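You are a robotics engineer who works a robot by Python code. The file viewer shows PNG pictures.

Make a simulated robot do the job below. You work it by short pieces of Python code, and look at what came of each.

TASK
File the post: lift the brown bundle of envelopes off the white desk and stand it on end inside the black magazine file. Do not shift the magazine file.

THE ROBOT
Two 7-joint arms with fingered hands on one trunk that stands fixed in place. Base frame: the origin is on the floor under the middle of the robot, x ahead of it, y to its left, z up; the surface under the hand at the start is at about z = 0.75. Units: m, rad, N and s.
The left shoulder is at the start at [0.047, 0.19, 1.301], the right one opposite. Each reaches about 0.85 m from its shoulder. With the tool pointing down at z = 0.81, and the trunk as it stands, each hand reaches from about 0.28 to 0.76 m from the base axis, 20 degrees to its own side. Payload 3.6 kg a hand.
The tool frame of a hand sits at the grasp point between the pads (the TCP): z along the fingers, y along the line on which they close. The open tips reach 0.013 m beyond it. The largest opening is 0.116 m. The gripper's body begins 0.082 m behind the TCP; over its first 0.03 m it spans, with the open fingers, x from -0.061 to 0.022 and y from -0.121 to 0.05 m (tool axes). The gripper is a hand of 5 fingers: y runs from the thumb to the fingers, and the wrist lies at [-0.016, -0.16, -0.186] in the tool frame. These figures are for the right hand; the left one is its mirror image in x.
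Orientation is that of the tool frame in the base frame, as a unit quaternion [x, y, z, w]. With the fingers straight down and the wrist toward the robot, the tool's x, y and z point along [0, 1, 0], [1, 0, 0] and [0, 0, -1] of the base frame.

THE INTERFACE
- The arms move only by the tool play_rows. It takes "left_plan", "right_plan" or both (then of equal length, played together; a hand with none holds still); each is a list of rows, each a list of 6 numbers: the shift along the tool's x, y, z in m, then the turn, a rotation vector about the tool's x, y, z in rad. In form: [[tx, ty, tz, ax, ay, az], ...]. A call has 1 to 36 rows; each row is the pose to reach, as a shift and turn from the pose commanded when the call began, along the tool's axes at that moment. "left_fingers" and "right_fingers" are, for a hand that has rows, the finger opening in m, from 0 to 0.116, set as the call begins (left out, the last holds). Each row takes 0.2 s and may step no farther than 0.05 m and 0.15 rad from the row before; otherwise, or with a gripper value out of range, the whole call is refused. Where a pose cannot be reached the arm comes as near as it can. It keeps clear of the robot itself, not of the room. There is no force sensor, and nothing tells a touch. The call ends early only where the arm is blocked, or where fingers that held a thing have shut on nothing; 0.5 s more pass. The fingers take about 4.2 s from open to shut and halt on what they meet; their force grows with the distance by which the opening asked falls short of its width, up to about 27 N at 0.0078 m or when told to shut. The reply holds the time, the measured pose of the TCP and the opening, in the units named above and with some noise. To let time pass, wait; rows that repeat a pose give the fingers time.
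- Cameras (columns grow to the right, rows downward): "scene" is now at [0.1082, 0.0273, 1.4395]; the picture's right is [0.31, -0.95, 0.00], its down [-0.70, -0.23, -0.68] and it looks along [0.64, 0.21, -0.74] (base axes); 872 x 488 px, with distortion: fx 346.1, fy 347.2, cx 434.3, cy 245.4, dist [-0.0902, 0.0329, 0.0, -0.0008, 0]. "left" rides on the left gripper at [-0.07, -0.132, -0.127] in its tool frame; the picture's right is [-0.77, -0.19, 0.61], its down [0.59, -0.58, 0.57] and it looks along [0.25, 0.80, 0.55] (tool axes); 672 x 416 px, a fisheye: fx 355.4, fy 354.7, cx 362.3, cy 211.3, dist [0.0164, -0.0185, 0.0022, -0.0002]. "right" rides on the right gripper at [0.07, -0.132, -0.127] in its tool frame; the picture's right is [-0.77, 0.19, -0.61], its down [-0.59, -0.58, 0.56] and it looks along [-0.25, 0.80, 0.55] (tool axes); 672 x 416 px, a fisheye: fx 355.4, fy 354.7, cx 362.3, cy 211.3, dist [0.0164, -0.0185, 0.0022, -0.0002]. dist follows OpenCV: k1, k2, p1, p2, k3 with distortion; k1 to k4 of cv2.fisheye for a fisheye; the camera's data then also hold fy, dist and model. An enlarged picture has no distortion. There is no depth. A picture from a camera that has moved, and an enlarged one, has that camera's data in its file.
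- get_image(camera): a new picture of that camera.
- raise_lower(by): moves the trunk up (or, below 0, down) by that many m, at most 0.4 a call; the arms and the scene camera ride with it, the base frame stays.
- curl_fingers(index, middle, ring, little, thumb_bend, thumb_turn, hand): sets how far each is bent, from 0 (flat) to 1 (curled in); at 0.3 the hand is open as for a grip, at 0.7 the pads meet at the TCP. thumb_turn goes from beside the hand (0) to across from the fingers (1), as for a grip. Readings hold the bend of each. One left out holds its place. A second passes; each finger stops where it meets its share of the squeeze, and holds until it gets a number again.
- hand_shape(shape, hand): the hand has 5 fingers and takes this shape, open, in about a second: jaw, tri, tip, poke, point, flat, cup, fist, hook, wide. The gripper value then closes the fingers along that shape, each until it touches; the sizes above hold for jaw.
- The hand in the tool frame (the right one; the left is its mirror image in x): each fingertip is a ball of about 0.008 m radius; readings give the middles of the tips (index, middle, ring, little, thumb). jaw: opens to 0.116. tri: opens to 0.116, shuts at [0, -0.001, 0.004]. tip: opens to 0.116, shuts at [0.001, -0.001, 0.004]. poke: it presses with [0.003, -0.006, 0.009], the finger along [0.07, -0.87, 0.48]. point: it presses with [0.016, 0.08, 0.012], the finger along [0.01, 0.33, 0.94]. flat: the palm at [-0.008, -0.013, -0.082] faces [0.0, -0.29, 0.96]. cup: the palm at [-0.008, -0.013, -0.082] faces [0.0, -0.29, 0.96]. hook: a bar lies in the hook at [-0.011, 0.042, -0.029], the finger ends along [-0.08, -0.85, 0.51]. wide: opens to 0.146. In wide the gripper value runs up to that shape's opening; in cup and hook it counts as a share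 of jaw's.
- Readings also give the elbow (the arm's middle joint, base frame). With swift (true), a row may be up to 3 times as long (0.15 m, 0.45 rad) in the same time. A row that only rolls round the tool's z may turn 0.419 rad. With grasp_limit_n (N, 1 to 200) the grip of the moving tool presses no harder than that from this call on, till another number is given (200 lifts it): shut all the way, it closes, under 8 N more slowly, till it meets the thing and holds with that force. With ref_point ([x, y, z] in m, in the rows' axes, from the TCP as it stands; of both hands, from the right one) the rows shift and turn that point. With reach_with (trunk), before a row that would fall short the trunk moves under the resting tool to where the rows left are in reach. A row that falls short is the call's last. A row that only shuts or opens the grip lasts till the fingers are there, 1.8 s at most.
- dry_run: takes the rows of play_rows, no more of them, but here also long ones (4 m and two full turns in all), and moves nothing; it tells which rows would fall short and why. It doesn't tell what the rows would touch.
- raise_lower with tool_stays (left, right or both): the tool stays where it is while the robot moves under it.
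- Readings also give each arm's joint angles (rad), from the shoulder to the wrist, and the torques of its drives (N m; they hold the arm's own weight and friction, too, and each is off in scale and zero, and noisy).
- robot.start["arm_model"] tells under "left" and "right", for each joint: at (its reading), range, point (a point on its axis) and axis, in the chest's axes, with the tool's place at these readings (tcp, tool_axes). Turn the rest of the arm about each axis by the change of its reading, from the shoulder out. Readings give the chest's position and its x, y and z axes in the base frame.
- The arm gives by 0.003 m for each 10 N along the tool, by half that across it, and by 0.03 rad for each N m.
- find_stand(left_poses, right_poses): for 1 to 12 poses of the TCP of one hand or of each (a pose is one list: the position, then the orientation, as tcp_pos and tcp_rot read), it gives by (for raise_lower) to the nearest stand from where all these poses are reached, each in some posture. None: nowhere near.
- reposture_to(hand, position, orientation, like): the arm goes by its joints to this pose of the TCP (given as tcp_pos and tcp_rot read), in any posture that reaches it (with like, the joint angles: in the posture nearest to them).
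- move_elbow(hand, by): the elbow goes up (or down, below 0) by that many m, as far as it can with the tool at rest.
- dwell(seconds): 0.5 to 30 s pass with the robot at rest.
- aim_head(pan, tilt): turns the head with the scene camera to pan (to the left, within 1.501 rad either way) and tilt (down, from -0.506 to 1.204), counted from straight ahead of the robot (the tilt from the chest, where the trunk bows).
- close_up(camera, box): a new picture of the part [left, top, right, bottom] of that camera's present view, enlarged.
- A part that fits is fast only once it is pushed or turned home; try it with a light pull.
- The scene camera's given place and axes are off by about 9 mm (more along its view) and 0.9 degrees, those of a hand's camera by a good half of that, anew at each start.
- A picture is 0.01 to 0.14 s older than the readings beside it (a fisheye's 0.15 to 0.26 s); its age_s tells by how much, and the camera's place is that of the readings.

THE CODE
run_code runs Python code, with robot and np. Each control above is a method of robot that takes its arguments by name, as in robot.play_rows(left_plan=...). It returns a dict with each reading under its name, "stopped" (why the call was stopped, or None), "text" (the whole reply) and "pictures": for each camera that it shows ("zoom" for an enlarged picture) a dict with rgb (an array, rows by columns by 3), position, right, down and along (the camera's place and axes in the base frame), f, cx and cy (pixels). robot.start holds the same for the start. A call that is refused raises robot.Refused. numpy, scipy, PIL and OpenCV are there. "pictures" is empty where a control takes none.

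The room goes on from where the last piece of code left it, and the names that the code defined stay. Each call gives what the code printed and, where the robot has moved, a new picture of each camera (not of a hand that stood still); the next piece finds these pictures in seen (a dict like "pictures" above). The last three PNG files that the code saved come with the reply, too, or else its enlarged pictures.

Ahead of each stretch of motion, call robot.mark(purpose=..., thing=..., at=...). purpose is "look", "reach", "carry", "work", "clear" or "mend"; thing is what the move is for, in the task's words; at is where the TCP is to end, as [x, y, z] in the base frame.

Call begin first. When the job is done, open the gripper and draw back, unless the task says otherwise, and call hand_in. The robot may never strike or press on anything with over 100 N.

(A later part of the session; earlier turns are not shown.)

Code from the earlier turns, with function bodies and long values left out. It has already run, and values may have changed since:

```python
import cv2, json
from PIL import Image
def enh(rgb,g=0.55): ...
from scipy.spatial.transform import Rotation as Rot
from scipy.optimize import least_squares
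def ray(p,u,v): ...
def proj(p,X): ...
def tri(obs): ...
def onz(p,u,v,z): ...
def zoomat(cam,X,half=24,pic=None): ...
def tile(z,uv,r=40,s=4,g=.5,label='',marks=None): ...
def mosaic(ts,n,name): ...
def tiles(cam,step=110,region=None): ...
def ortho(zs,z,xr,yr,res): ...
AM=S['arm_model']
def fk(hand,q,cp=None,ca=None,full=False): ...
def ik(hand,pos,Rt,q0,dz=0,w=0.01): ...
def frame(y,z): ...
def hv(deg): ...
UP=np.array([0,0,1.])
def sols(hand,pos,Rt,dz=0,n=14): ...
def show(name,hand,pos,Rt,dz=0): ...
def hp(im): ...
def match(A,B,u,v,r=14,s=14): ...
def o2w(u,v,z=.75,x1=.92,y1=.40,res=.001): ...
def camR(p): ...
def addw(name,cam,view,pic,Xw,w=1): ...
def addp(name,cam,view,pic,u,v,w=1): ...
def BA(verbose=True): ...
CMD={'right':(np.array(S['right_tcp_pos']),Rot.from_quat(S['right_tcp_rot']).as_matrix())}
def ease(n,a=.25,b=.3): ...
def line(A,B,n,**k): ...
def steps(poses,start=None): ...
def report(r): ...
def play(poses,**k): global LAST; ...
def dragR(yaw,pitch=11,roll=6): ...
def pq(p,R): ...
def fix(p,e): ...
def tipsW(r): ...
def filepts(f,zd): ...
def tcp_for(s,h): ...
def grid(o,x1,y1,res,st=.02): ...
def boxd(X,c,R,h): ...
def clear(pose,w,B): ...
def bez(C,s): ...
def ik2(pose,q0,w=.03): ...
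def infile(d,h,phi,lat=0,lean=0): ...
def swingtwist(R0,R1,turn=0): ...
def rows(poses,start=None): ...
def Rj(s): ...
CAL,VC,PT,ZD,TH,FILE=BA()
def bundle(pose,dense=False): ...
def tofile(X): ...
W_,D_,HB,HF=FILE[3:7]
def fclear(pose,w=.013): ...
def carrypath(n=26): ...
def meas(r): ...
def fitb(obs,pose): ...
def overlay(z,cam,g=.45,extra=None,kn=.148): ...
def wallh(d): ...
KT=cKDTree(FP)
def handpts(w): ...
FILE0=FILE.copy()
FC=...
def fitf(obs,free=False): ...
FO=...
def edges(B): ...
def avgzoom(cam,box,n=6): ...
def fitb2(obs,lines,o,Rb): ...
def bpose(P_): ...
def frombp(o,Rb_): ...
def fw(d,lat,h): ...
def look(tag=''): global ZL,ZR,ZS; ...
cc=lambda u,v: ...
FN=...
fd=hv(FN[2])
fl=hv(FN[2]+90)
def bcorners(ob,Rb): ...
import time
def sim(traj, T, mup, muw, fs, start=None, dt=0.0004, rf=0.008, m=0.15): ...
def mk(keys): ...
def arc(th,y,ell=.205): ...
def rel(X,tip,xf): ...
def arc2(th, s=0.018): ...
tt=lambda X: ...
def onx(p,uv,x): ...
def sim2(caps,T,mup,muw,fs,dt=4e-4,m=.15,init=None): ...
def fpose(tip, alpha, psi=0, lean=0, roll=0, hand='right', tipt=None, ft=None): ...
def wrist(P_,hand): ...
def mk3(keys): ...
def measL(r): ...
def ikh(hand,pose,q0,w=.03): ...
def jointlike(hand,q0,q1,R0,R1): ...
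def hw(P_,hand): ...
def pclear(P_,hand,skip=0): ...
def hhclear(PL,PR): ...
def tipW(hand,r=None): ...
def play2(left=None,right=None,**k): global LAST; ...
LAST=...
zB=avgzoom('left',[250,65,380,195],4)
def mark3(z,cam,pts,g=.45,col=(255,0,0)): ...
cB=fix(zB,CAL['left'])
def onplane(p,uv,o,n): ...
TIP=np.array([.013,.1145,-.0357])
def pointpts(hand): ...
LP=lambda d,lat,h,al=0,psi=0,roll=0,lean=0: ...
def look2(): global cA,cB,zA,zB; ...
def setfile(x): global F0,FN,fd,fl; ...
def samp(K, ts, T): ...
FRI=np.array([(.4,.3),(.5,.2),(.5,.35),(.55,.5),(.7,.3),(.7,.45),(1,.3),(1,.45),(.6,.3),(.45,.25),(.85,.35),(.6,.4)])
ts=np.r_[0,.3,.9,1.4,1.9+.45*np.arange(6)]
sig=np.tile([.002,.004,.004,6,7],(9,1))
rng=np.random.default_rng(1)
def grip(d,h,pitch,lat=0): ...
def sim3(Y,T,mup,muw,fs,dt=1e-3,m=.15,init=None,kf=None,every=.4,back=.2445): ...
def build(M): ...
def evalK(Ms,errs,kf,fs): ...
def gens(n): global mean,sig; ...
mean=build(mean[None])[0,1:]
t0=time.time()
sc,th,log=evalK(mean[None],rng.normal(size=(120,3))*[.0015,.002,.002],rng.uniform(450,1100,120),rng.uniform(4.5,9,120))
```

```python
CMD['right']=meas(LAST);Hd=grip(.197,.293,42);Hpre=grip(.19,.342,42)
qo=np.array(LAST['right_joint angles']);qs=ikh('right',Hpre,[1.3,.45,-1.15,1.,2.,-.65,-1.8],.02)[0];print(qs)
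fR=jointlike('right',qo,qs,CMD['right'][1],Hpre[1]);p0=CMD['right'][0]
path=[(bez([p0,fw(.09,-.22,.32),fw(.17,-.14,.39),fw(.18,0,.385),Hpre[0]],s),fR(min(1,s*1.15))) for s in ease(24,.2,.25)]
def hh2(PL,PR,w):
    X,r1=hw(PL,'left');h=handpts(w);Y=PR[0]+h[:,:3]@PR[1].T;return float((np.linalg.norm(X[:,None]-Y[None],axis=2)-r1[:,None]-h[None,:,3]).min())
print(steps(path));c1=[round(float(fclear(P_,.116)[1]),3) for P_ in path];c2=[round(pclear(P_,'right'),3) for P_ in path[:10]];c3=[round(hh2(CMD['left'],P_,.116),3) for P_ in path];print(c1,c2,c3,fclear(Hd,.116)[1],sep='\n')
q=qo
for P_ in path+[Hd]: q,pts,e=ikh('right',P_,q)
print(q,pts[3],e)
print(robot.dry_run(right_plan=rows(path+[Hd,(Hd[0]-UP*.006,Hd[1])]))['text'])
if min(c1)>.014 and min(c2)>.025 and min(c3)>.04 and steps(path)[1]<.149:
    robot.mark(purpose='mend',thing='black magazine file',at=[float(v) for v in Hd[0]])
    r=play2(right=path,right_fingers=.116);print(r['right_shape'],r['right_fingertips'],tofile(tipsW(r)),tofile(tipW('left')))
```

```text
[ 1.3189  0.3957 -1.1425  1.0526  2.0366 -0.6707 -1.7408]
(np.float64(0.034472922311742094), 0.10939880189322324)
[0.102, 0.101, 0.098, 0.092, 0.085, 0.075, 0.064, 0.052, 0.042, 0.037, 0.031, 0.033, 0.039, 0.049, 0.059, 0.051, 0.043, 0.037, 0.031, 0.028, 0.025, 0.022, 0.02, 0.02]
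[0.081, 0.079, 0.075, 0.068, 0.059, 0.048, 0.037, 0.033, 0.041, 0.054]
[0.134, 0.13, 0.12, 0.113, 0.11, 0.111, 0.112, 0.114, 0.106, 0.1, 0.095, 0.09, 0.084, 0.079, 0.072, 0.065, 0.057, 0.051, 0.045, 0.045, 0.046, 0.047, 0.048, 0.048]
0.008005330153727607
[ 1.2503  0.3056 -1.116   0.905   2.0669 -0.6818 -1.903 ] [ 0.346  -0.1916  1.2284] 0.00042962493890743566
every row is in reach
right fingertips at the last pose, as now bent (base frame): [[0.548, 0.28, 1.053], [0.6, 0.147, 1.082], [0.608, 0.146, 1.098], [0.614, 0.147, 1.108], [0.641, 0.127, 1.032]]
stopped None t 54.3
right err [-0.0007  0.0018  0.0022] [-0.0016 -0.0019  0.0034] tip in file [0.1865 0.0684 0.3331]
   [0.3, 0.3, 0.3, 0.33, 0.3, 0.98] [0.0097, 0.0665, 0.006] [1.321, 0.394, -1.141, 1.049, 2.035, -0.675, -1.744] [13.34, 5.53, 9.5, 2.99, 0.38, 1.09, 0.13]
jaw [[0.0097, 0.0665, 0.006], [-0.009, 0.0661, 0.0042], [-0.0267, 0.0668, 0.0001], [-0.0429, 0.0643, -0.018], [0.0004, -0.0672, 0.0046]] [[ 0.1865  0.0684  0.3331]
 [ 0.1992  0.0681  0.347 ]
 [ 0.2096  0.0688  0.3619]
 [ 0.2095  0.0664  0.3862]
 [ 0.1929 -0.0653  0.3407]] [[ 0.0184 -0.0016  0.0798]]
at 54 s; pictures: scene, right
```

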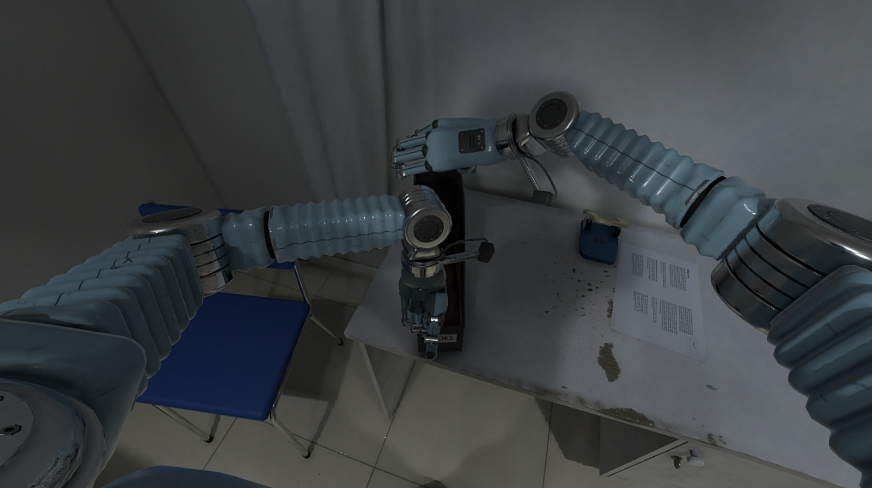

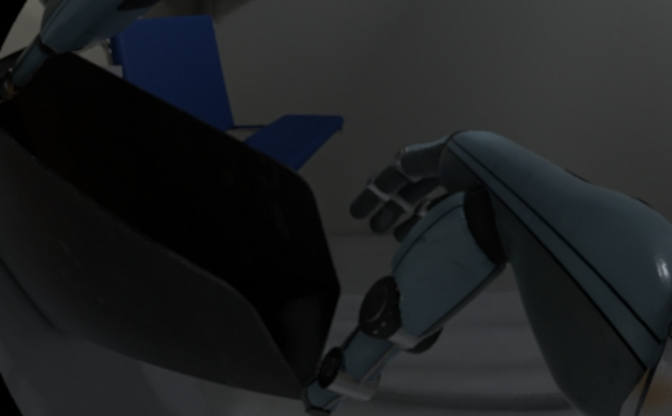

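```python
z=robot.close_up(camera='right',box=[200,140,470,416])['pictures']['zoom'];Image.fromarray(overlay(z,'right')).save('a.png')
CMD['right']=(meas(LAST)[0]*.7+CMD['right'][0]*.3,CMD['right'][1]);Hd=grip(.198,.290,38,.001);print(fclear(Hd,.116)[1],fclear(Hd,.1)[1])
r=play2(right=line(CMD['right'],Hd,6));T_free=np.array(r['right_joint torques'])
if not r['stopped'] and np.linalg.norm(meas(r)[0]-Hd[0])<.004:
    r=play2(right=[Hd],right_fingers=.075);print(r['right_gripper_width'],tofile(tipsW(r)))
```

```text
0.00735371368174235 -0.0006426469591940234
stopped None t 59.0
right err [ 0.0027 -0.0018 -0.0007] [ 0.0019 -0.0043 -0.0017] tip in file [0.1961 0.0649 0.2786]
   [0.3, 0.3, 0.3, 0.32, 0.3, 0.98] [0.0097, 0.0665, 0.006] [1.271, 0.258, -1.086, 0.799, 2.065, -0.768, -1.894] [12.94, 3.91, 7.99, 3.64, 0.57, 0.48, 0.08]
stopped None t 60.6
right err [ 0.0006 -0.0006  0.0004] [ 0.0027 -0.0023  0.0072] tip in file [0.1941 0.0567 0.2821]
   [0.37, 0.37, 0.37, 0.4, 0.2, 0.98] [0.0082, 0.0565, 0.0042] [1.272, 0.255, -1.079, 0.789, 2.072, -0.78, -1.906] [12.07, 3.47, 8.13, 4.06, 0.53, 0.4, 0.19]
0.0987 [[ 0.1941  0.0567  0.2821]
 [ 0.2089  0.0556  0.2926]
 [ 0.2199  0.0566  0.3073]
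 [ 0.2219  0.0541  0.3313]
 [ 0.2022 -0.0555  0.2856]]
at 61 s; pictures: scene, right, a.png
```

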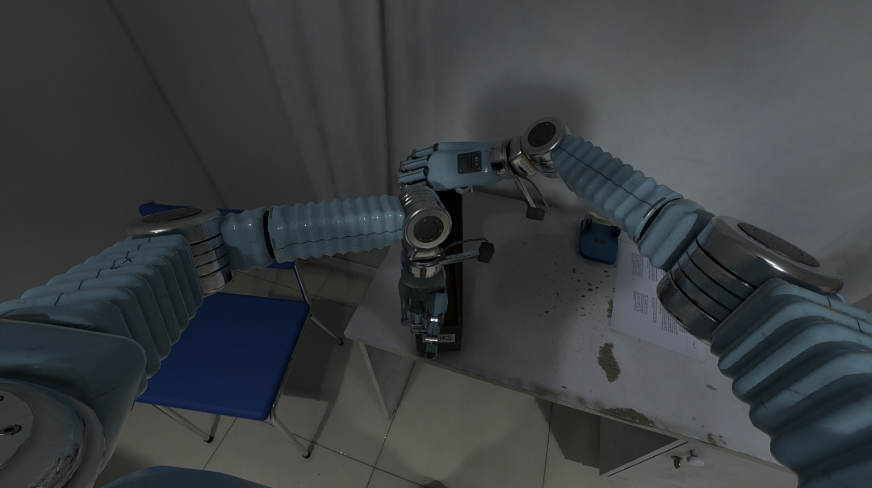

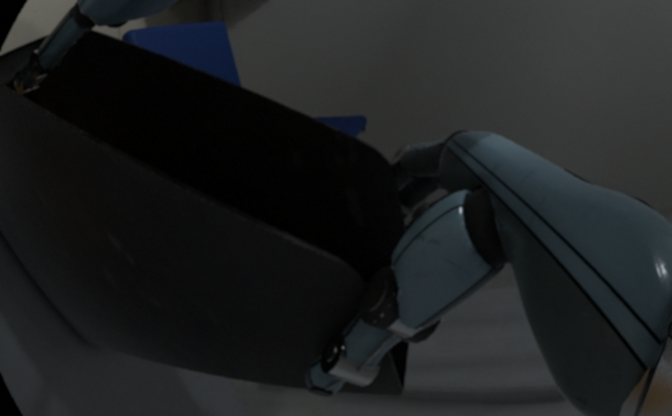

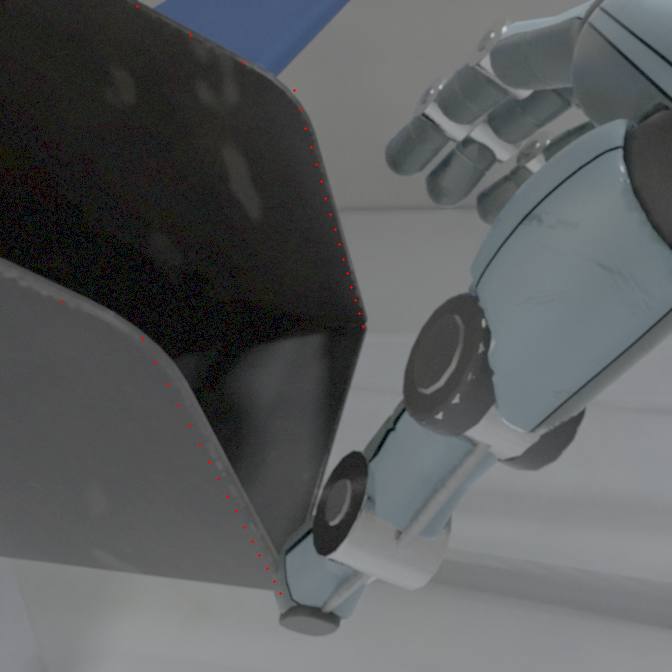

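```python
def wire():
    pts=[]
    for A,B in [((.001,-.044,HF+.001),(.001,.044,HF+.001)),((.001,-.044,HF+.001),(.08,-.044,wallh(.08))),((.001,.044,HF+.001),(.08,.044,wallh(.08))),((0,-W_/2,0),(0,W_/2,0)),((0,-W_/2,0),(.12,-W_/2,0))]:
        pts+=[fw(*(np.array(A)+(np.array(B)-A)*t)) for t in np.linspace(0,1,12)]
    return np.array(pts)
def lookL(box=[225,40,405,220],extra=[],n=6,name='b.png'):
    global zB,cB
    zB=avgzoom('left',box,n);cB=fix(zB,CAL['left']);im=enh(zB['rgb'],.42).copy()
    for u,v in proj(cB,wire()): cv2.circle(im,(int(round(u)),int(round(v))),1,(255,0,0),-1)
    for u,v in proj(cB,np.array([tipW('left')]+list(extra))): cv2.circle(im,(int(round(u)),int(round(v))),2,(0,255,0),-1)
    Image.fromarray(im).save(name)
endl=lambda d:[fw(d,-.0334+t*.0768,.0912-t*.078) for t in np.linspace(0,1,8)]
lookL(extra=endl(.014))
```

```text
at 61 s; pictures: b.png
```

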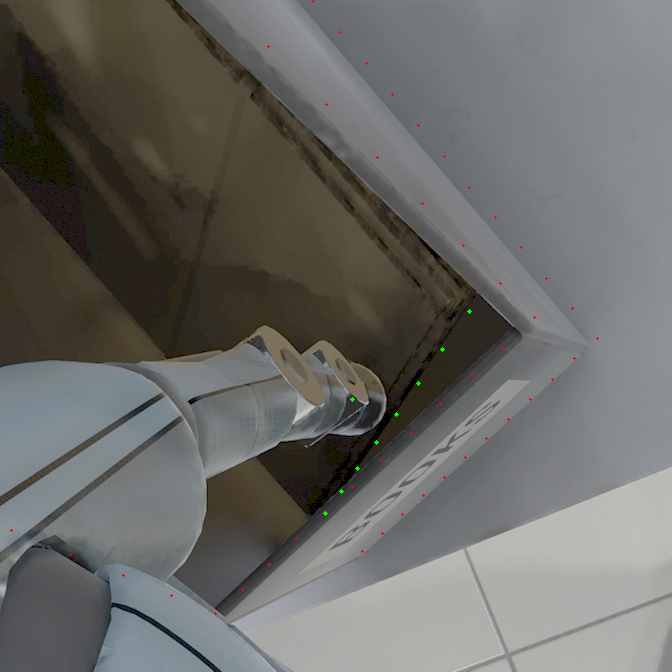

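```python
def refit(c,rR,rL,slope=None):
    def f(x):
        o=np.array([x[0],x[1],ZD]);d_=hv(x[2]);l_=hv(x[2]+90);r=[]
        for uv,s in ((rR,-1),(rL,1)):
            if uv is not None: r+=list((onz(c,*uv,ZD+HF+.001)-(o+d_*.001+l_*s*.0437))[:2]*1000)
        if slope is not None:
            A=o+d_*.001-l_*.0437+UP*(HF+.002);u=d_*.6+UP*.8;p,d=ray(c,*slope);k=np.cross(u,d);r.append((A-p)@k/np.linalg.norm(k)*1000)
        return r+[(x[2]-FN[2])/1.]
    r=least_squares(f,FN);print('file',r.x,r.fun.round(1));setfile(r.x)
refit(cB,(521,333),(219,612),(168,0));print(tofile(tipW('left')),LAST['left_fingertips'][0],LAST['left_bend'])
CMD['left']=(measL(LAST)[0]*.6+CMD['left'][0]*.4,CMD['left'][1])
pl=[LP(.012,-.003,.079),LP(.0105,-.002,.076),LP(.010,-.001,.071),LP(.010,-.001,.068),LP(.011,-.001,.067),LP(.0135,-.001,.0665),LP(.016,-.001,.066),LP(.0185,-.001,.066),LP(.0195,-.001,.066)]
Hp=(Hd[0]-UP*.005,Hd[1]);pr=[(Hd[0]-UP*.005*min(1,(i+1)/3),Hd[1]) for i in range(len(pl))]
robot.mark(purpose='mend',thing='brown bundle of envelopes',at=[float(v) for v in pl[-1][0]])
r=play2(left=pl,right=pr);print(np.array(r['right_joint torques'])-T_free,tofile(tipsW(r)))
lookL(extra=endl(.014))
```

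```text
file [ 0.4315  0.1182 19.9937] [-0.8  0.9  1.6 -2.5 -1.8  0.6]
[[ 0.0207 -0.0018  0.0779]] [-0.0126, 0.1146, -0.0346] [0.0, 1.0, 1.0, 1.0, 0.3, 0.98]
stopped None t 62.9
left err [-0.0002  0.0007  0.0007] [ 0.0235 -0.0111  0.0246] tip in file [0.0211 0.0041 0.0671]
   [0.0, 1.0, 1.0, 1.0, 0.3, 0.98] [-0.0124, 0.1153, -0.035] [0.792, 0.806, -1.037, 1.73, 1.25, -1.531, 1.353] [13.65, 0.0, 5.99, 4.07, 0.8, 2.5, -0.63]
right err [-0.0017 -0.0006  0.005 ] [0.0017 0.0033 0.02  ] tip in file [0.1922 0.0542 0.2824]
   [0.35, 0.35, 0.35, 0.4, 0.37, 0.99] [0.0078, 0.0577, 0.0037] [1.276, 0.241, -1.065, 0.75, 2.082, -0.813, -1.937] [9.11, -0.86, 3.19, 4.33, 0.24, -0.6, 0.73]
[-3.83 -4.77 -4.8   0.69 -0.33 -1.08  0.65] [[ 0.1922  0.0542  0.2824]
 [ 0.207   0.0545  0.2925]
 [ 0.2182  0.0553  0.3069]
 [ 0.2204  0.0504  0.3309]
 [ 0.201  -0.0681  0.2889]]
at 63 s; pictures: scene, left, b.png
```

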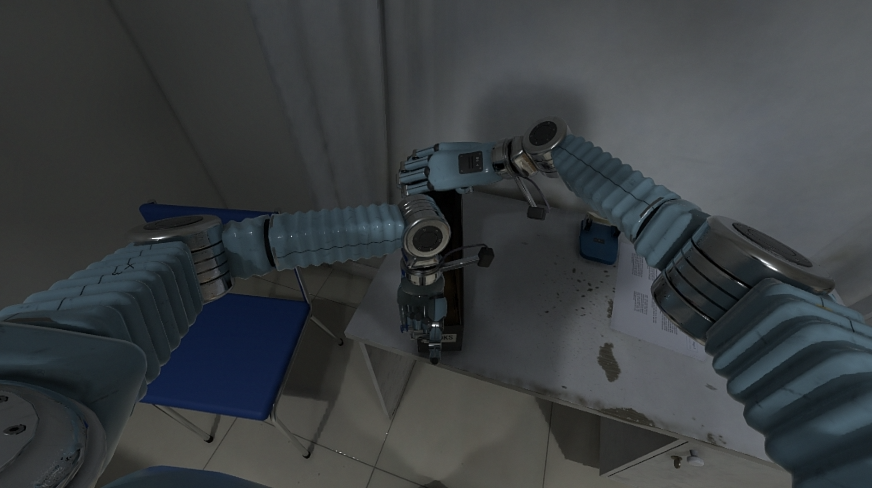

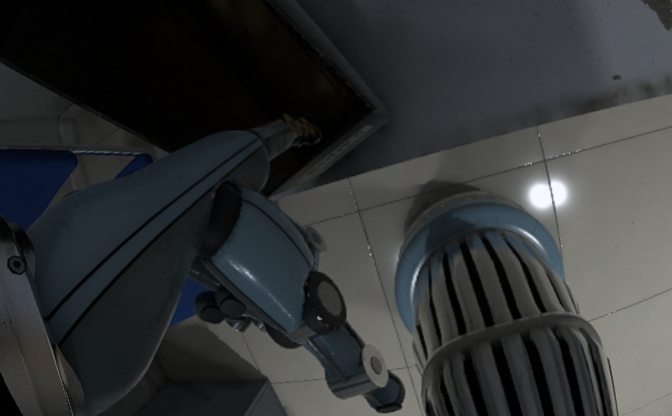

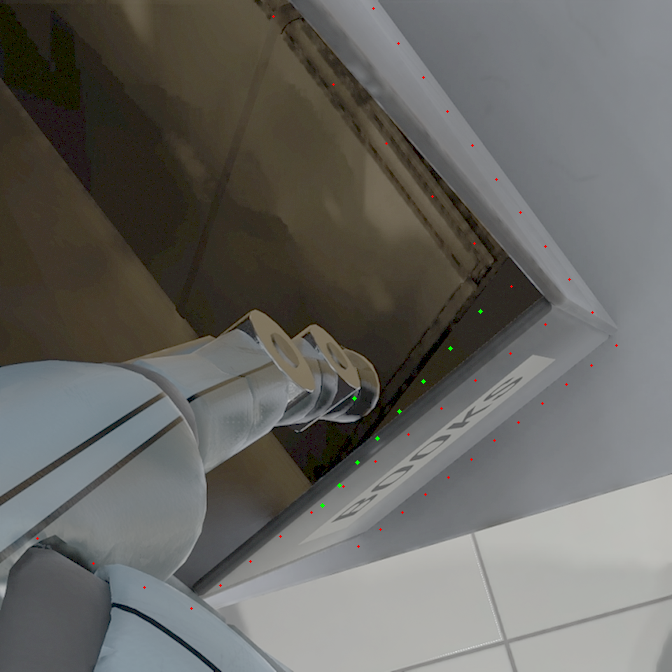

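```python
def jac(hand,q,pt):
    J_=[]
    for i in range(7):
        dq=np.zeros(7);dq[i]=1e-4;A=fk(hand,q+dq,LAST['chest position'],LAST['chest axes']);B=fk(hand,q-dq,LAST['chest position'],LAST['chest axes'])
        J_.append((A[0]+A[1]@pt-B[0]-B[1]@pt)/2e-4)
    return np.array(J_)@np.stack([fd,fl,UP],1)
def force(hand,t0,pt):
    Jm=jac(hand,np.array(LAST[hand+'_joint angles']),np.array(pt));dt_=np.array(LAST[hand+'_joint torques'])-t0;w=1/np.array([.6,.6,.5,.4,.1,.12,.08])
    F,*_=np.linalg.lstsq(Jm*w[:,None],-dt_*w,rcond=None);return F,np.sqrt(np.diag(np.linalg.inv((Jm*w[:,None]).T@(Jm*w[:,None]))))
TL_free=np.array([14.11,4.79,6.23,2.74,0.34,0.03,-0.08])
print('on left tip',force('left',TL_free,TIP*[-1,1,1]));print('on right',force('right',T_free,[0,0,0]))
print(LAST['right_bend'],LAST['right_gripper_width'],LAST['right_fingertips'])
zA=avgzoom('right',[0,20,130,150],6);zC=avgzoom('scene',[405,285,480,362],6);zB2=avgzoom('left',[280,70,392,182],12)
Image.fromarray(overlay(zA,'right')).save('a.png');Image.fromarray(overlay(zC,'scene')).save('c.png');Image.fromarray(enh(zB2['rgb'],.38)).save('b.png')
```

```text
on left tip (array([-0.638 ,  8.7582,  7.7191]), array([0.3239, 0.3803, 1.1892]))
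on right (array([ 0.2371, -6.0559,  9.9692]), array([0.8067, 0.8172, 0.8747]))
[0.35, 0.35, 0.35, 0.4, 0.37, 0.99] 0.0988 [[0.0078, 0.0577, 0.0037], [-0.01, 0.0579, 0.0048], [-0.0277, 0.0586, 0.0003], [-0.0441, 0.0538, -0.0173], [-0.0024, -0.0647, 0.003]]
at 63 s; pictures: a.png, c.png, b.png
```

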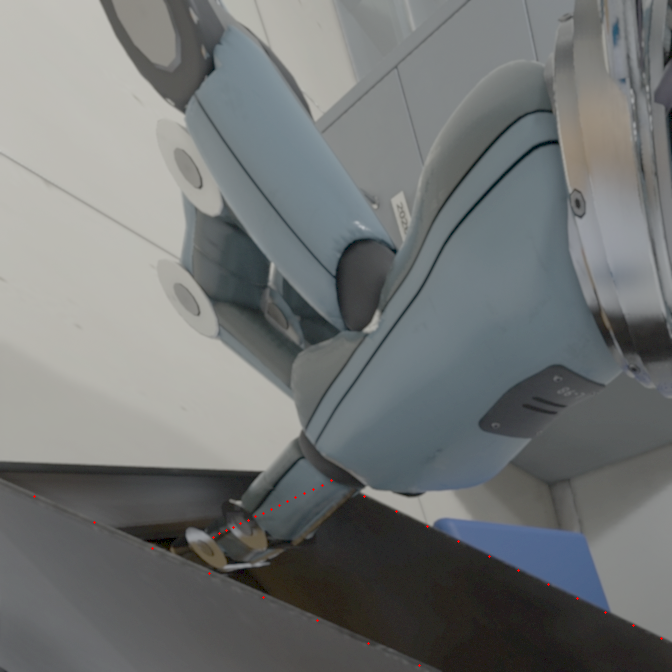

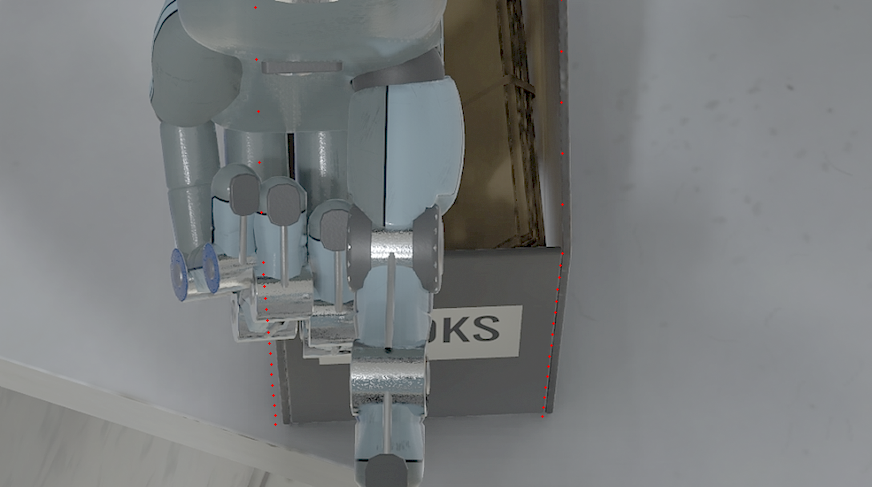

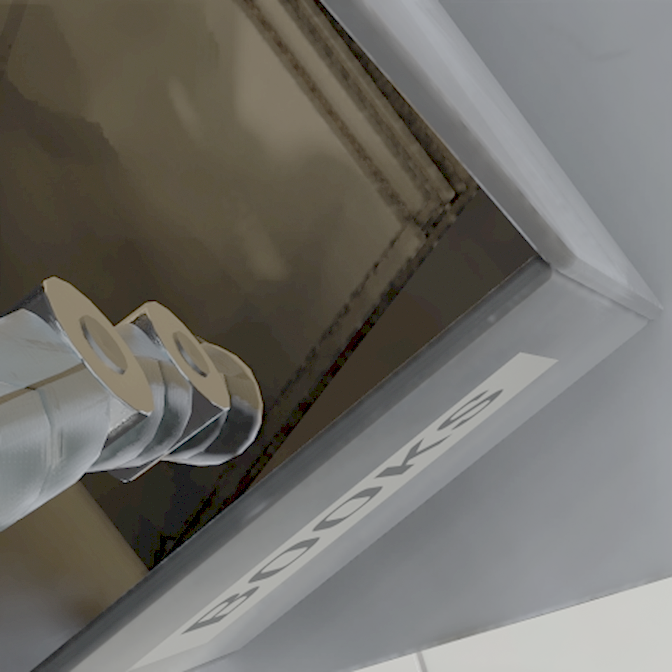

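```python
pl=[LP(.0195,.001,.070),LP(.0195,.001,.08),LP(.019,0,.10),LP(.017,0,.125),LP(.012,0,.15),LP(.004,0,.175),LP(-.002,0,.19),LP(-.005,0,.195)]
print([round(hh2(P_,CMD['right'],.1),3) for P_ in pl])
r=play2(left=pl);TL_free=np.array(r['left_joint torques']);print('on right',force('right',T_free,[0,0,0]),tofile(tipsW(r)))
LAST=robot.hand_shape(shape='flat',hand='left');print(LAST['t'],LAST['left_bend'],LAST['left_fingertips'])
```

```text
[0.061, 0.06, 0.061, 0.069, 0.082, 0.089, 0.094, 0.096]
stopped None t 65.7
left err [-0.0008 -0.0018 -0.0009] [-0.0045  0.0036 -0.0024] tip in file [-0.0071 -0.0013  0.1926]
   [0.0, 1.0, 1.0, 1.0, 0.3, 0.98] [-0.0124, 0.1153, -0.035] [0.929, 0.927, -0.904, 1.995, 1.497, -1.71, 1.518] [13.98, 4.93, 6.32, 1.48, 0.25, 0.08, -0.02]
on right (array([-1.4059,  0.9026,  8.0365]), array([0.8315, 0.8277, 0.89  ])) [[ 0.1944  0.0546  0.2817]
 [ 0.2092  0.0547  0.2918]
 [ 0.2205  0.0552  0.3064]
 [ 0.2224  0.0503  0.3302]
 [ 0.1993 -0.0664  0.2871]]
66.6 [0.0, 0.02, 0.07, 0.14, 0.72, 0.04] [[-0.0124, 0.1153, -0.035], [0.0122, 0.1251, -0.0263], [0.0351, 0.1085, -0.0234], [0.0622, 0.0771, -0.0321], [-0.0478, 0.0481, -0.0601]]
at 67 s; pictures: scene, left
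```

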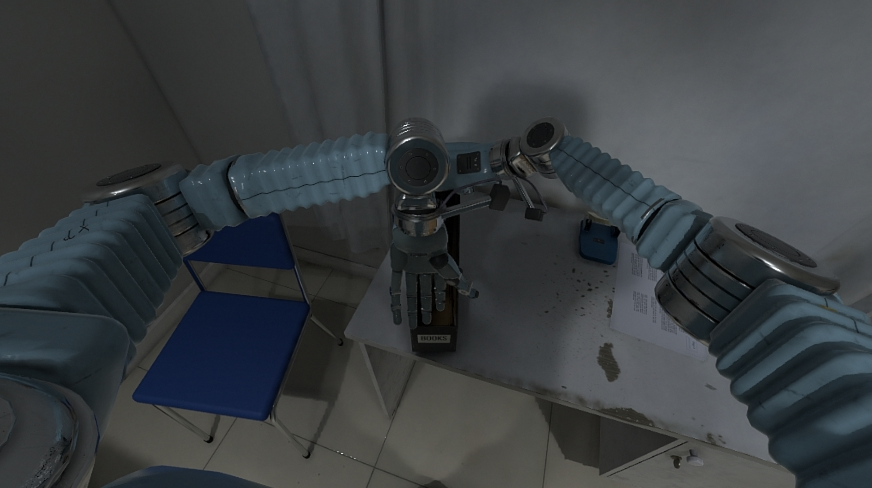

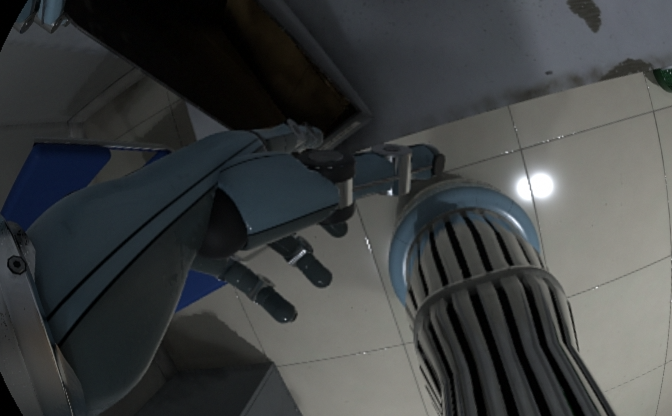

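```python
import inspect
from PIL import Image
for cam in ['scene','left','right']:
    p=robot.get_image(camera=cam)['pictures'][cam]
    Image.fromarray(p['rgb']).save(f'/tmp/now_{cam}.png')
print(FN, FO, FILE0)
print({k:v for k,v in LAST.items() if k not in('pictures','text')})
```

```text
[ 0.4315  0.1182 19.9937] [ 0.5253  0.1513 24.4886] [ 0.525   0.1507 24.5156  0.0933  0.2478  0.3109  0.1129]
{'stopped': None, 't': 66.6, 'left_tcp_pos': [0.3386, 0.0968, 1.0223], 'left_tcp_rot': [0.498, 0.709, -0.409, -0.285], 'left_gripper_width': 0.0, 'left_shape': 'flat', 'left_bend': [0.0, 0.02, 0.07, 0.14, 0.72, 0.04], 'left_fingertips': [[-0.0124, 0.1153, -0.035], [0.0122, 0.1251, -0.0263], [0.0351, 0.1085, -0.0234], [0.0622, 0.0771, -0.0321], [-0.0478, 0.0481, -0.0601]], 'left_joint angles': [0.929, 0.927, -0.904, 1.995, 1.496, -1.709, 1.52], 'left_joint torques': [14.75, 4.94, 6.4, 1.6, 0.07, -0.01, -0.06], 'left_elbow': [0.267, 0.388, 1.2237], 'right_tcp_pos': [0.6189, 0.1824, 1.0366], 'right_tcp_rot': [-0.159, 0.932, 0.056, 0.32], 'right_gripper_width': 0.0986, 'right_shape': 'jaw', 'right_bend': [0.35, 0.35, 0.36, 0.4, 0.37, 0.98], 'right_fingertips': [[0.0078, 0.0577, 0.0037], [-0.01, 0.0579, 0.0048], [-0.0279, 0.0586, 0.0003], [-0.0441, 0.0538, -0.0173], [-0.0007, -0.0628, 0.0039]], 'right_joint angles': [1.272, 0.25, -1.079, 0.785, 2.065, -0.777, -1.899], 'right_joint torques': [9.99, 3.11, 4.06, 1.82, -0.36, -0.25, 0.04], 'right_elbow': [0.3481, -0.173, 1.2327], 'trunk travel left (down, up)': [-0.508, 0.255], 'chest position': [0.0065, -0.0001, 1.3159], 'chest axes': [[0.9996, -0.0004, -0.0268], [0.0004, 1.0, 0.0002], [0.0268, -0.0002, 0.9996]], 'head pan, tilt': [0.314, 0.829]}
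at 67 s; pictures: now_scene.png, now_left.png, now_right.png
```

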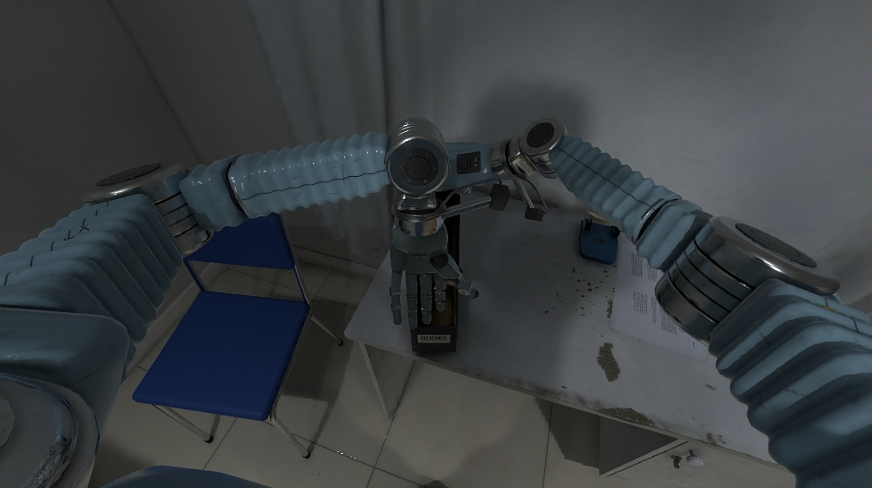

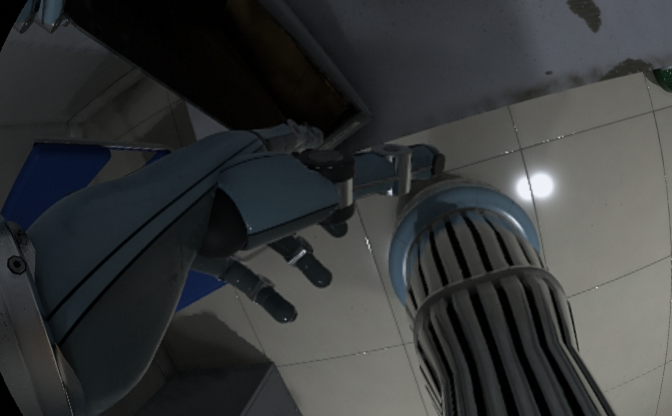

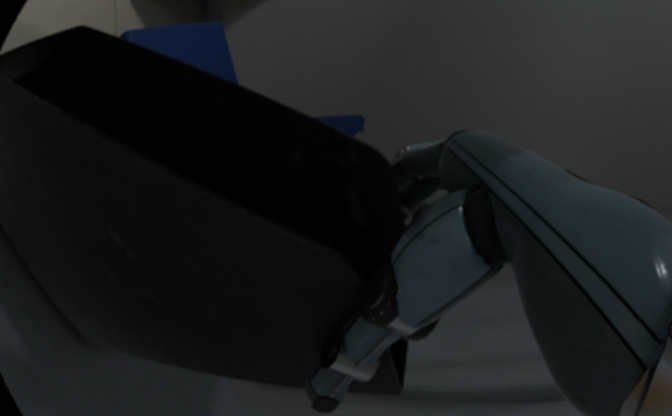

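```python
z=avgzoom('scene',[360,180,520,360],6);zS=z
Image.fromarray(overlay(z,'scene',.5,np.array([measL(LAST)[0]+measL(LAST)[1]@np.array(t) for t in LAST['left_fingertips']]))).save('/tmp/a.png')
```

```text
at 67 s; pictures: a.png
```

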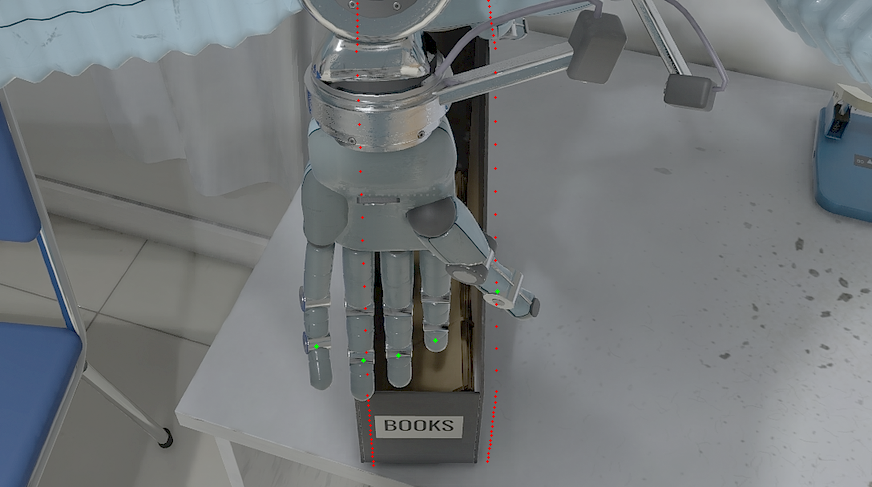

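```python
r=robot.get_image(camera='scene')
print({k:v for k,v in r.items() if k not in('pictures',)})
print(FC)
z1=avgzoom('scene',[400,310,470,360],8)
z2=avgzoom('left',[250,60,420,200],8)
z3=avgzoom('right',[0,0,200,150],8)
Image.fromarray(overlay(z1,'scene',.5)).save('/tmp/a.png');Image.fromarray(overlay(z2,'left',.42)).save('/tmp/b.png');Image.fromarray(overlay(z3,'right',.42)).save('/tmp/c.png')
```

```text
{'stopped': None, 'text': 'taken', 'taken': ''}
{'FBL': (0, 0.5, 0), 'FBR': (0, -0.5, 0), 'FTL': (0, 0.5, np.float64(0.11291063584301265)), 'FTR': (0, -0.5, np.float64(0.11291063584301265)), 'BTL': (np.float64(0.24779002887135765), 0.5, np.float64(0.3108571471362056)), 'BTR': (np.float64(0.24779002887135765), -0.5, np.float64(0.3108571471362056)), 'BBL': (np.float64(0.24779002887135765), 0.5, 0), 'BBR': (np.float64(0.24779002887135765), -0.5, 0)}
at 67 s; pictures: a.png, b.png, c.png
```

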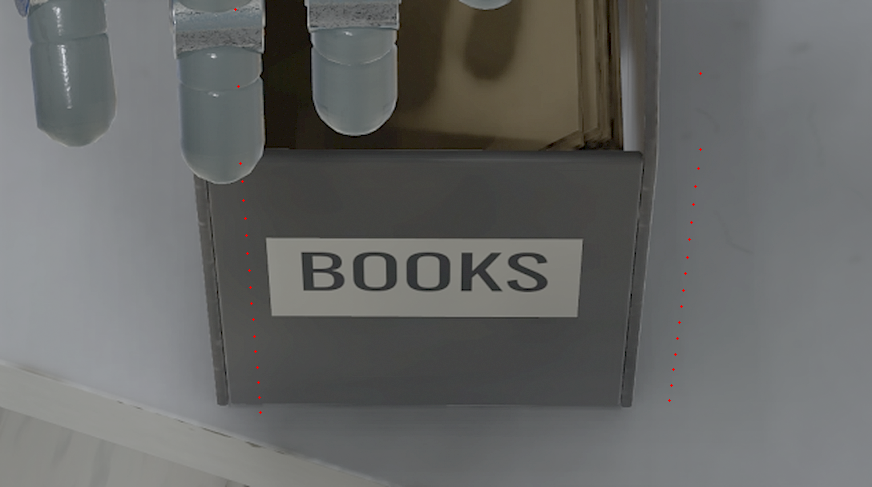

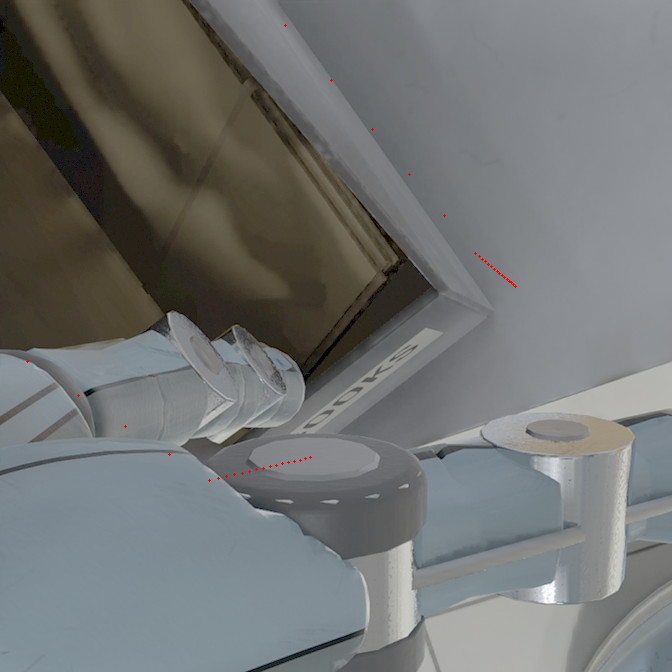

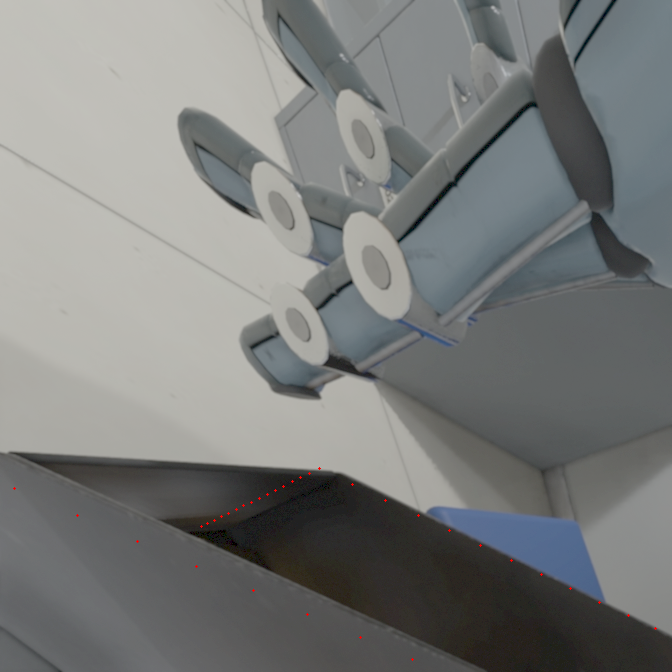

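```python
c1,c2,c3=fix(z1,CAL['scene']),fix(z2,CAL['left']),fix(z3,CAL['right'])
print(z1.get('age_s'),z2.get('age_s'))
obs=[(c1,'FBL',218,405),(c1,'FBR',632,406),(c2,'FBR',493,311),(c3,'FTL',338,474),(c3,'FTR',3,452)]
x=fitf(obs);x2=fitf(obs,True)
for c,uv,h in[(c1,(218,405),0),(c1,(632,406),0),(c1,(641,152),HF+.001),(c2,(493,311),0),(c2,(435,289),HF+.001),(c3,(338,474),HF),(c3,(10,453),HF)]:
    print(tofile(onz(c,*uv,ZD+h))[0])
print('right tcp',tofile(meas(LAST)[0]), tofile(tipsW(LAST)))
# right slope line in scene & left pictures
print(tofile(tri([(c1,641,152),(c2,435,289)])[0]) if True else 0)
```

```text
0.119 0.225
file [ 0.4284  0.1271 17.6301] res [0.2 0.9 1.6 1.8 0.6]
file [ 0.4294  0.1278 17.3193 -0.0027 -1.0691 -0.434 ] res [0.2 1.4 1.6 0.8 0.3]
[0.0021 0.0563 0.    ]
[-0.0013 -0.038   0.    ]
[-0.0008 -0.0346  0.1139]
[-0.0017 -0.0356  0.    ]
[-0.0005 -0.0332  0.1139]
[0.0023 0.0538 0.1129]
[-0.0021 -0.0356  0.1129]
right tcp [[ 0.198  -0.0038  0.2893]] [[ 0.1947  0.054   0.2817]
 [ 0.2095  0.054   0.2918]
 [ 0.2208  0.0546  0.3064]
 [ 0.2227  0.0497  0.3302]
 [ 0.2003 -0.0666  0.2865]]
[[-0.0008 -0.0339  0.1146]]
at 67 s; pictures: none, as the robot has not moved
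```

```python
setfile([.4284,.1273,17.5])
print(ts,FRI)
FTIPS=np.array([[-.0124,.1153,-.035],[.012,.128,-.032],[.0355,.118,-.038],[.060,.095,-.053],[-.09,-.01,-.08]])
def flatpts(T=None):
    T=FTIPS if T is None else np.array(T);P_=[]
    for t,xk in zip(T[:4],(-.010,.010,.029,.047)):
        k=np.array([xk,.015,-.093]);P_+=[np.r_[t+(k-t)*s,.008+.003*s] for s in np.linspace(0,1,14)]
        w=np.array([xk*.8,-.06,-.132]);P_+=[np.r_[k+(w-k)*s,.017] for s in np.linspace(0,1,6)]
    b=np.array([-.012,-.05,-.105]);P_+=[np.r_[T[4]+(b-T[4])*s,.009+.01*s] for s in np.linspace(0,1,10)]
    P_+=[(.016,-.10,-.15,.04),(.016,-.16,-.186,.055),(-.07,-.132,-.127,.03),(-.035,-.12,-.14,.015)]
    return np.array(P_)
def fl_clear(P_,T=None):
    h=flatpts(T);X=P_[0]+h[:,:3]@P_[1].T;c=KT.query(tofile(X))[0]-h[:,3]-.0015
    g=handpts(.0986);PR=meas(LAST);Y=PR[0]+g[:,:3]@PR[1].T
    return round(float(c.min()),4),int(c.argmin()),round(float((np.linalg.norm(X[:,None]-Y[None],axis=2)-h[:,3][:,None]-g[None,:,3]).min()),4)
MP=lambda d,lat,h,al=0,psi=0,roll=-180,lean=0:fpose((d,lat,h),al,psi,lean,roll,hand='left',tipt=FTIPS[1]*[-1,1,1])
P0=CMD['left'];m0=tofile(P0[0]+P0[1]@FTIPS[1])[0];print(m0,np.degrees(Rot.from_matrix(P0[1]@MP(0,0,0,roll=0)[1].T).as_rotvec()))
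q=np.array(LAST['left_joint angles'])
for s in np.linspace(0,1,10):
    P_=MP(*(m0+(np.array([.016,-.008,.15])-m0)*s),roll=2.5-182.5*s);q,pts,e=ikh('left',P_,q)
    print(round(s,2),q.round(2),round(e,4),fl_clear(P_))
print(AM['left']['range'])
print(tofile(P_[0]+FTIPS@P_[1].T))
```

```text
[0.   0.3  0.9  1.4  1.9  2.35 2.8  3.25 3.7  4.15] [[0.4  0.3 ]
 [0.5  0.2 ]
 [0.5  0.35]
 [0.55 0.5 ]
 [0.7  0.3 ]
 [0.7  0.45]
 [1.   0.3 ]
 [1.   0.45]
 [0.6  0.3 ]
 [0.45 0.25]
 [0.85 0.35]
 [0.6  0.4 ]]
[-0.0023  0.0153  0.1815] [-0.      0.      2.4937]
0.0 [ 0.93  0.93 -0.91  1.99  1.49 -1.71  1.51] 0.0 (0.0402, 40, 0.0721)
0.11 [ 0.95  0.94 -0.94  1.97  1.49 -1.75  1.15] 0.0002 (0.0308, 40, 0.1058)
0.22 [ 0.98  0.96 -0.99  1.95  1.45 -1.77  0.78] 0.0002 (0.0235, 60, 0.095)
0.33 [ 1.01  0.96 -1.04  1.93  1.4  -1.77  0.41] 0.0002 (0.0152, 60, 0.084)
0.44 [ 1.05  0.97 -1.09  1.89  1.34 -1.75  0.04] 0.0002 (0.0251, 60, 0.0771)
0.56 [ 1.08  0.96 -1.13  1.86  1.28 -1.7  -0.33] 0.0002 (0.03, 60, 0.0758)
0.67 [ 1.12  0.95 -1.18  1.83  1.23 -1.64 -0.69] 0.0002 (0.013, 60, 0.079)
0.78 [ 1.14  0.93 -1.22  1.8   1.19 -1.56 -1.03] 0.0002 (0.0063, 60, 0.0783)
0.89 [ 1.17  0.91 -1.25  1.77  1.18 -1.47 -1.37] 0.0002 (0.0121, 40, 0.0711)
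1.0 [ 1.19  0.9  -1.28  1.75  1.18 -1.38 -1.71] 0.0002 (0.011, 40, 0.0661)
[[-1.15192, 2.96706], [-0.40143, 2.56563], [-2.56563, 2.56563], [0.03491, 2.51327], [-2.86234, 2.86234], [-2.00713, 2.00713], [-3.00197, 3.00197]]
[[ 0.0198  0.0164  0.1625]
 [ 0.016  -0.008   0.15  ]
 [ 0.0158 -0.0315  0.1617]
 [ 0.0144 -0.056   0.1891]
 [ 0.0438  0.094   0.2934]]
at 67 s; pictures: none, as the robot has not moved
```

```python
E=np.array([.013,-.008,.155]);path=[]
for s in ease(28,a=.15,b=.2):
    p=m0+(E-m0)*np.array([s**2,s,s**3]);path.append(MP(*p,roll=2.5-182.5*s))
print(steps(path,CMD['left']),min(fl_clear(p)[0] for p in path),min(fl_clear(p)[2] for p in path))
robot.mark(purpose='mend',thing='bundle of envelopes',at=[float(v) for v in path[-1][0]])
r=play2(left=path)
def tipsL(r=None):
    r=r or LAST;P_=measL(r);return P_[0]+np.array(r['left_fingertips'])@P_[1].T
print(r['left_fingertips'],tofile(tipsL()))
z=avgzoom('scene',[360,200,520,360],6)
Image.fromarray(overlay(z,'scene',.5,tipsL())).save('/tmp/a.png')
z3=avgzoom('right',[0,0,200,150],8);Image.fromarray(overlay(z3,'right',.42,tipsL())).save('/tmp/c.png')
```

```text
(np.float64(0.0136393202758543), 0.13033462540709997) 0.0153 0.0683
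stopped None t 72.7
left err [-0.0007 -0.0027 -0.0007] [-0.0045  0.0029  0.0004] tip in file [0.015  0.0142 0.1687]
   [0.0, 0.0, 0.0, 0.0, 0.76, 0.0] [-0.0129, 0.114, -0.0358] [1.185, 0.901, -1.262, 1.773, 1.183, -1.396, -1.698] [15.45, 4.57, 6.75, 1.02, -0.13, 0.06, 0.02]
[[-0.0129, 0.114, -0.0358], [0.0116, 0.1275, -0.0305], [0.0363, 0.1164, -0.0352], [0.0603, 0.0855, -0.046], [-0.041, 0.0515, -0.061]] [[ 0.015   0.0142  0.1687]
 [ 0.0127 -0.0103  0.1544]
 [ 0.0143 -0.035   0.1665]
 [ 0.0206 -0.0588  0.1987]
 [ 0.0248  0.0426  0.2353]]
at 73 s; pictures: scene, left, a.png, c.png
```

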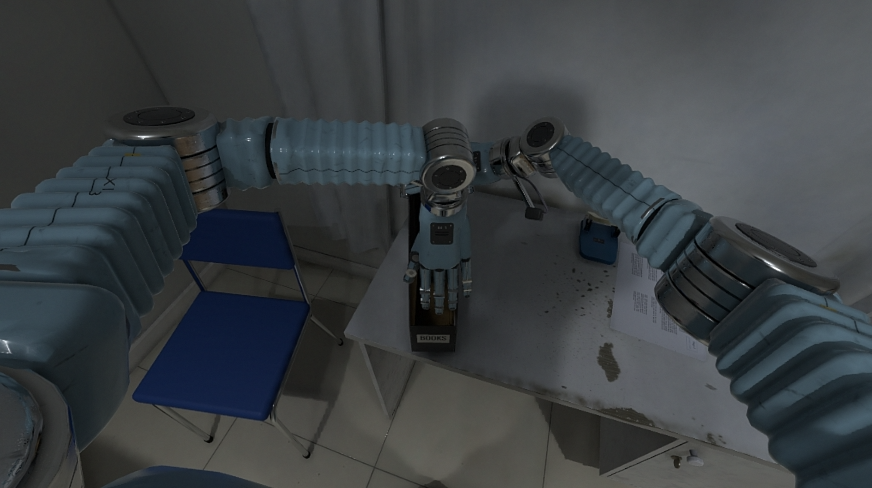

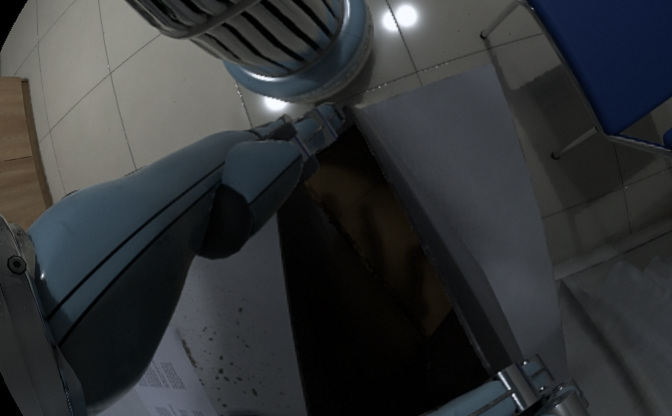

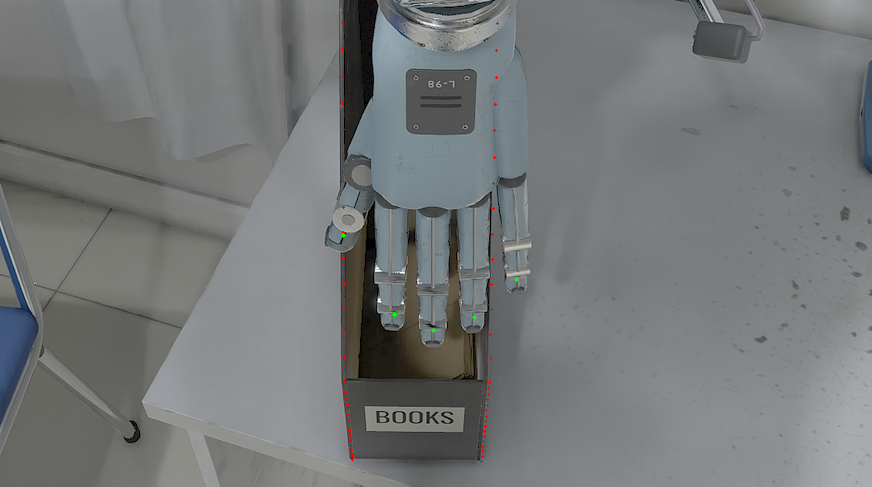

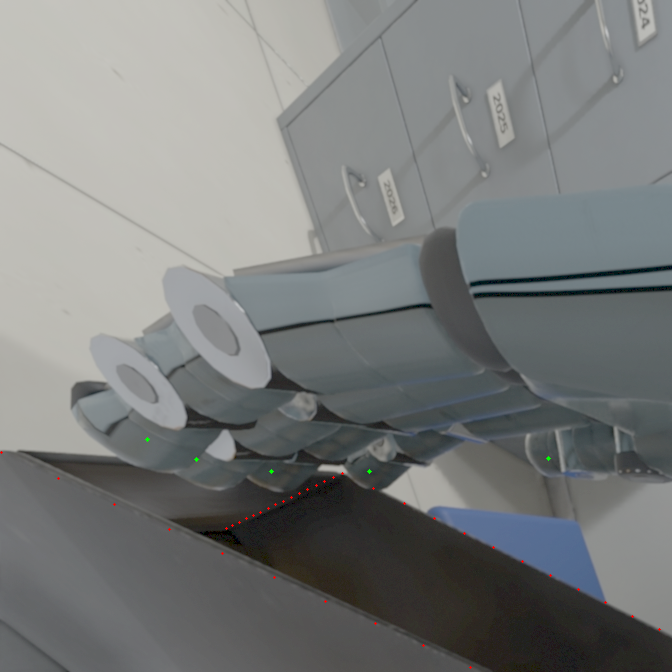

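```python
r=LAST=robot.curl_fingers(hand='left',thumb_bend=.5)
print(r['t'],r['left_bend'],r['left_fingertips'],tofile(tipsL()))
z=avgzoom('scene',[400,265,490,335],8);cS=fix(z,CAL['scene'])
Image.fromarray(overlay(z,'scene',.5,tipsL())).save('/tmp/a.png')
z2=avgzoom('left',[230,60,430,260],8);Image.fromarray(overlay(z2,'left',.42,tipsL())).save('/tmp/b.png')
```

```text
74.0 [0.0, 0.0, 0.0, 0.0, 0.6, 0.0] [[-0.0129, 0.114, -0.0358], [0.0116, 0.1275, -0.0305], [0.0363, 0.1164, -0.0352], [0.0603, 0.0855, -0.046], [-0.0913, 0.0094, -0.0675]] [[ 0.015   0.016   0.1682]
 [ 0.0128 -0.0086  0.1539]
 [ 0.0143 -0.0333  0.1659]
 [ 0.0206 -0.0572  0.198 ]
 [ 0.0401  0.0945  0.2744]]
at 74 s; pictures: scene, left, a.png, b.png
```

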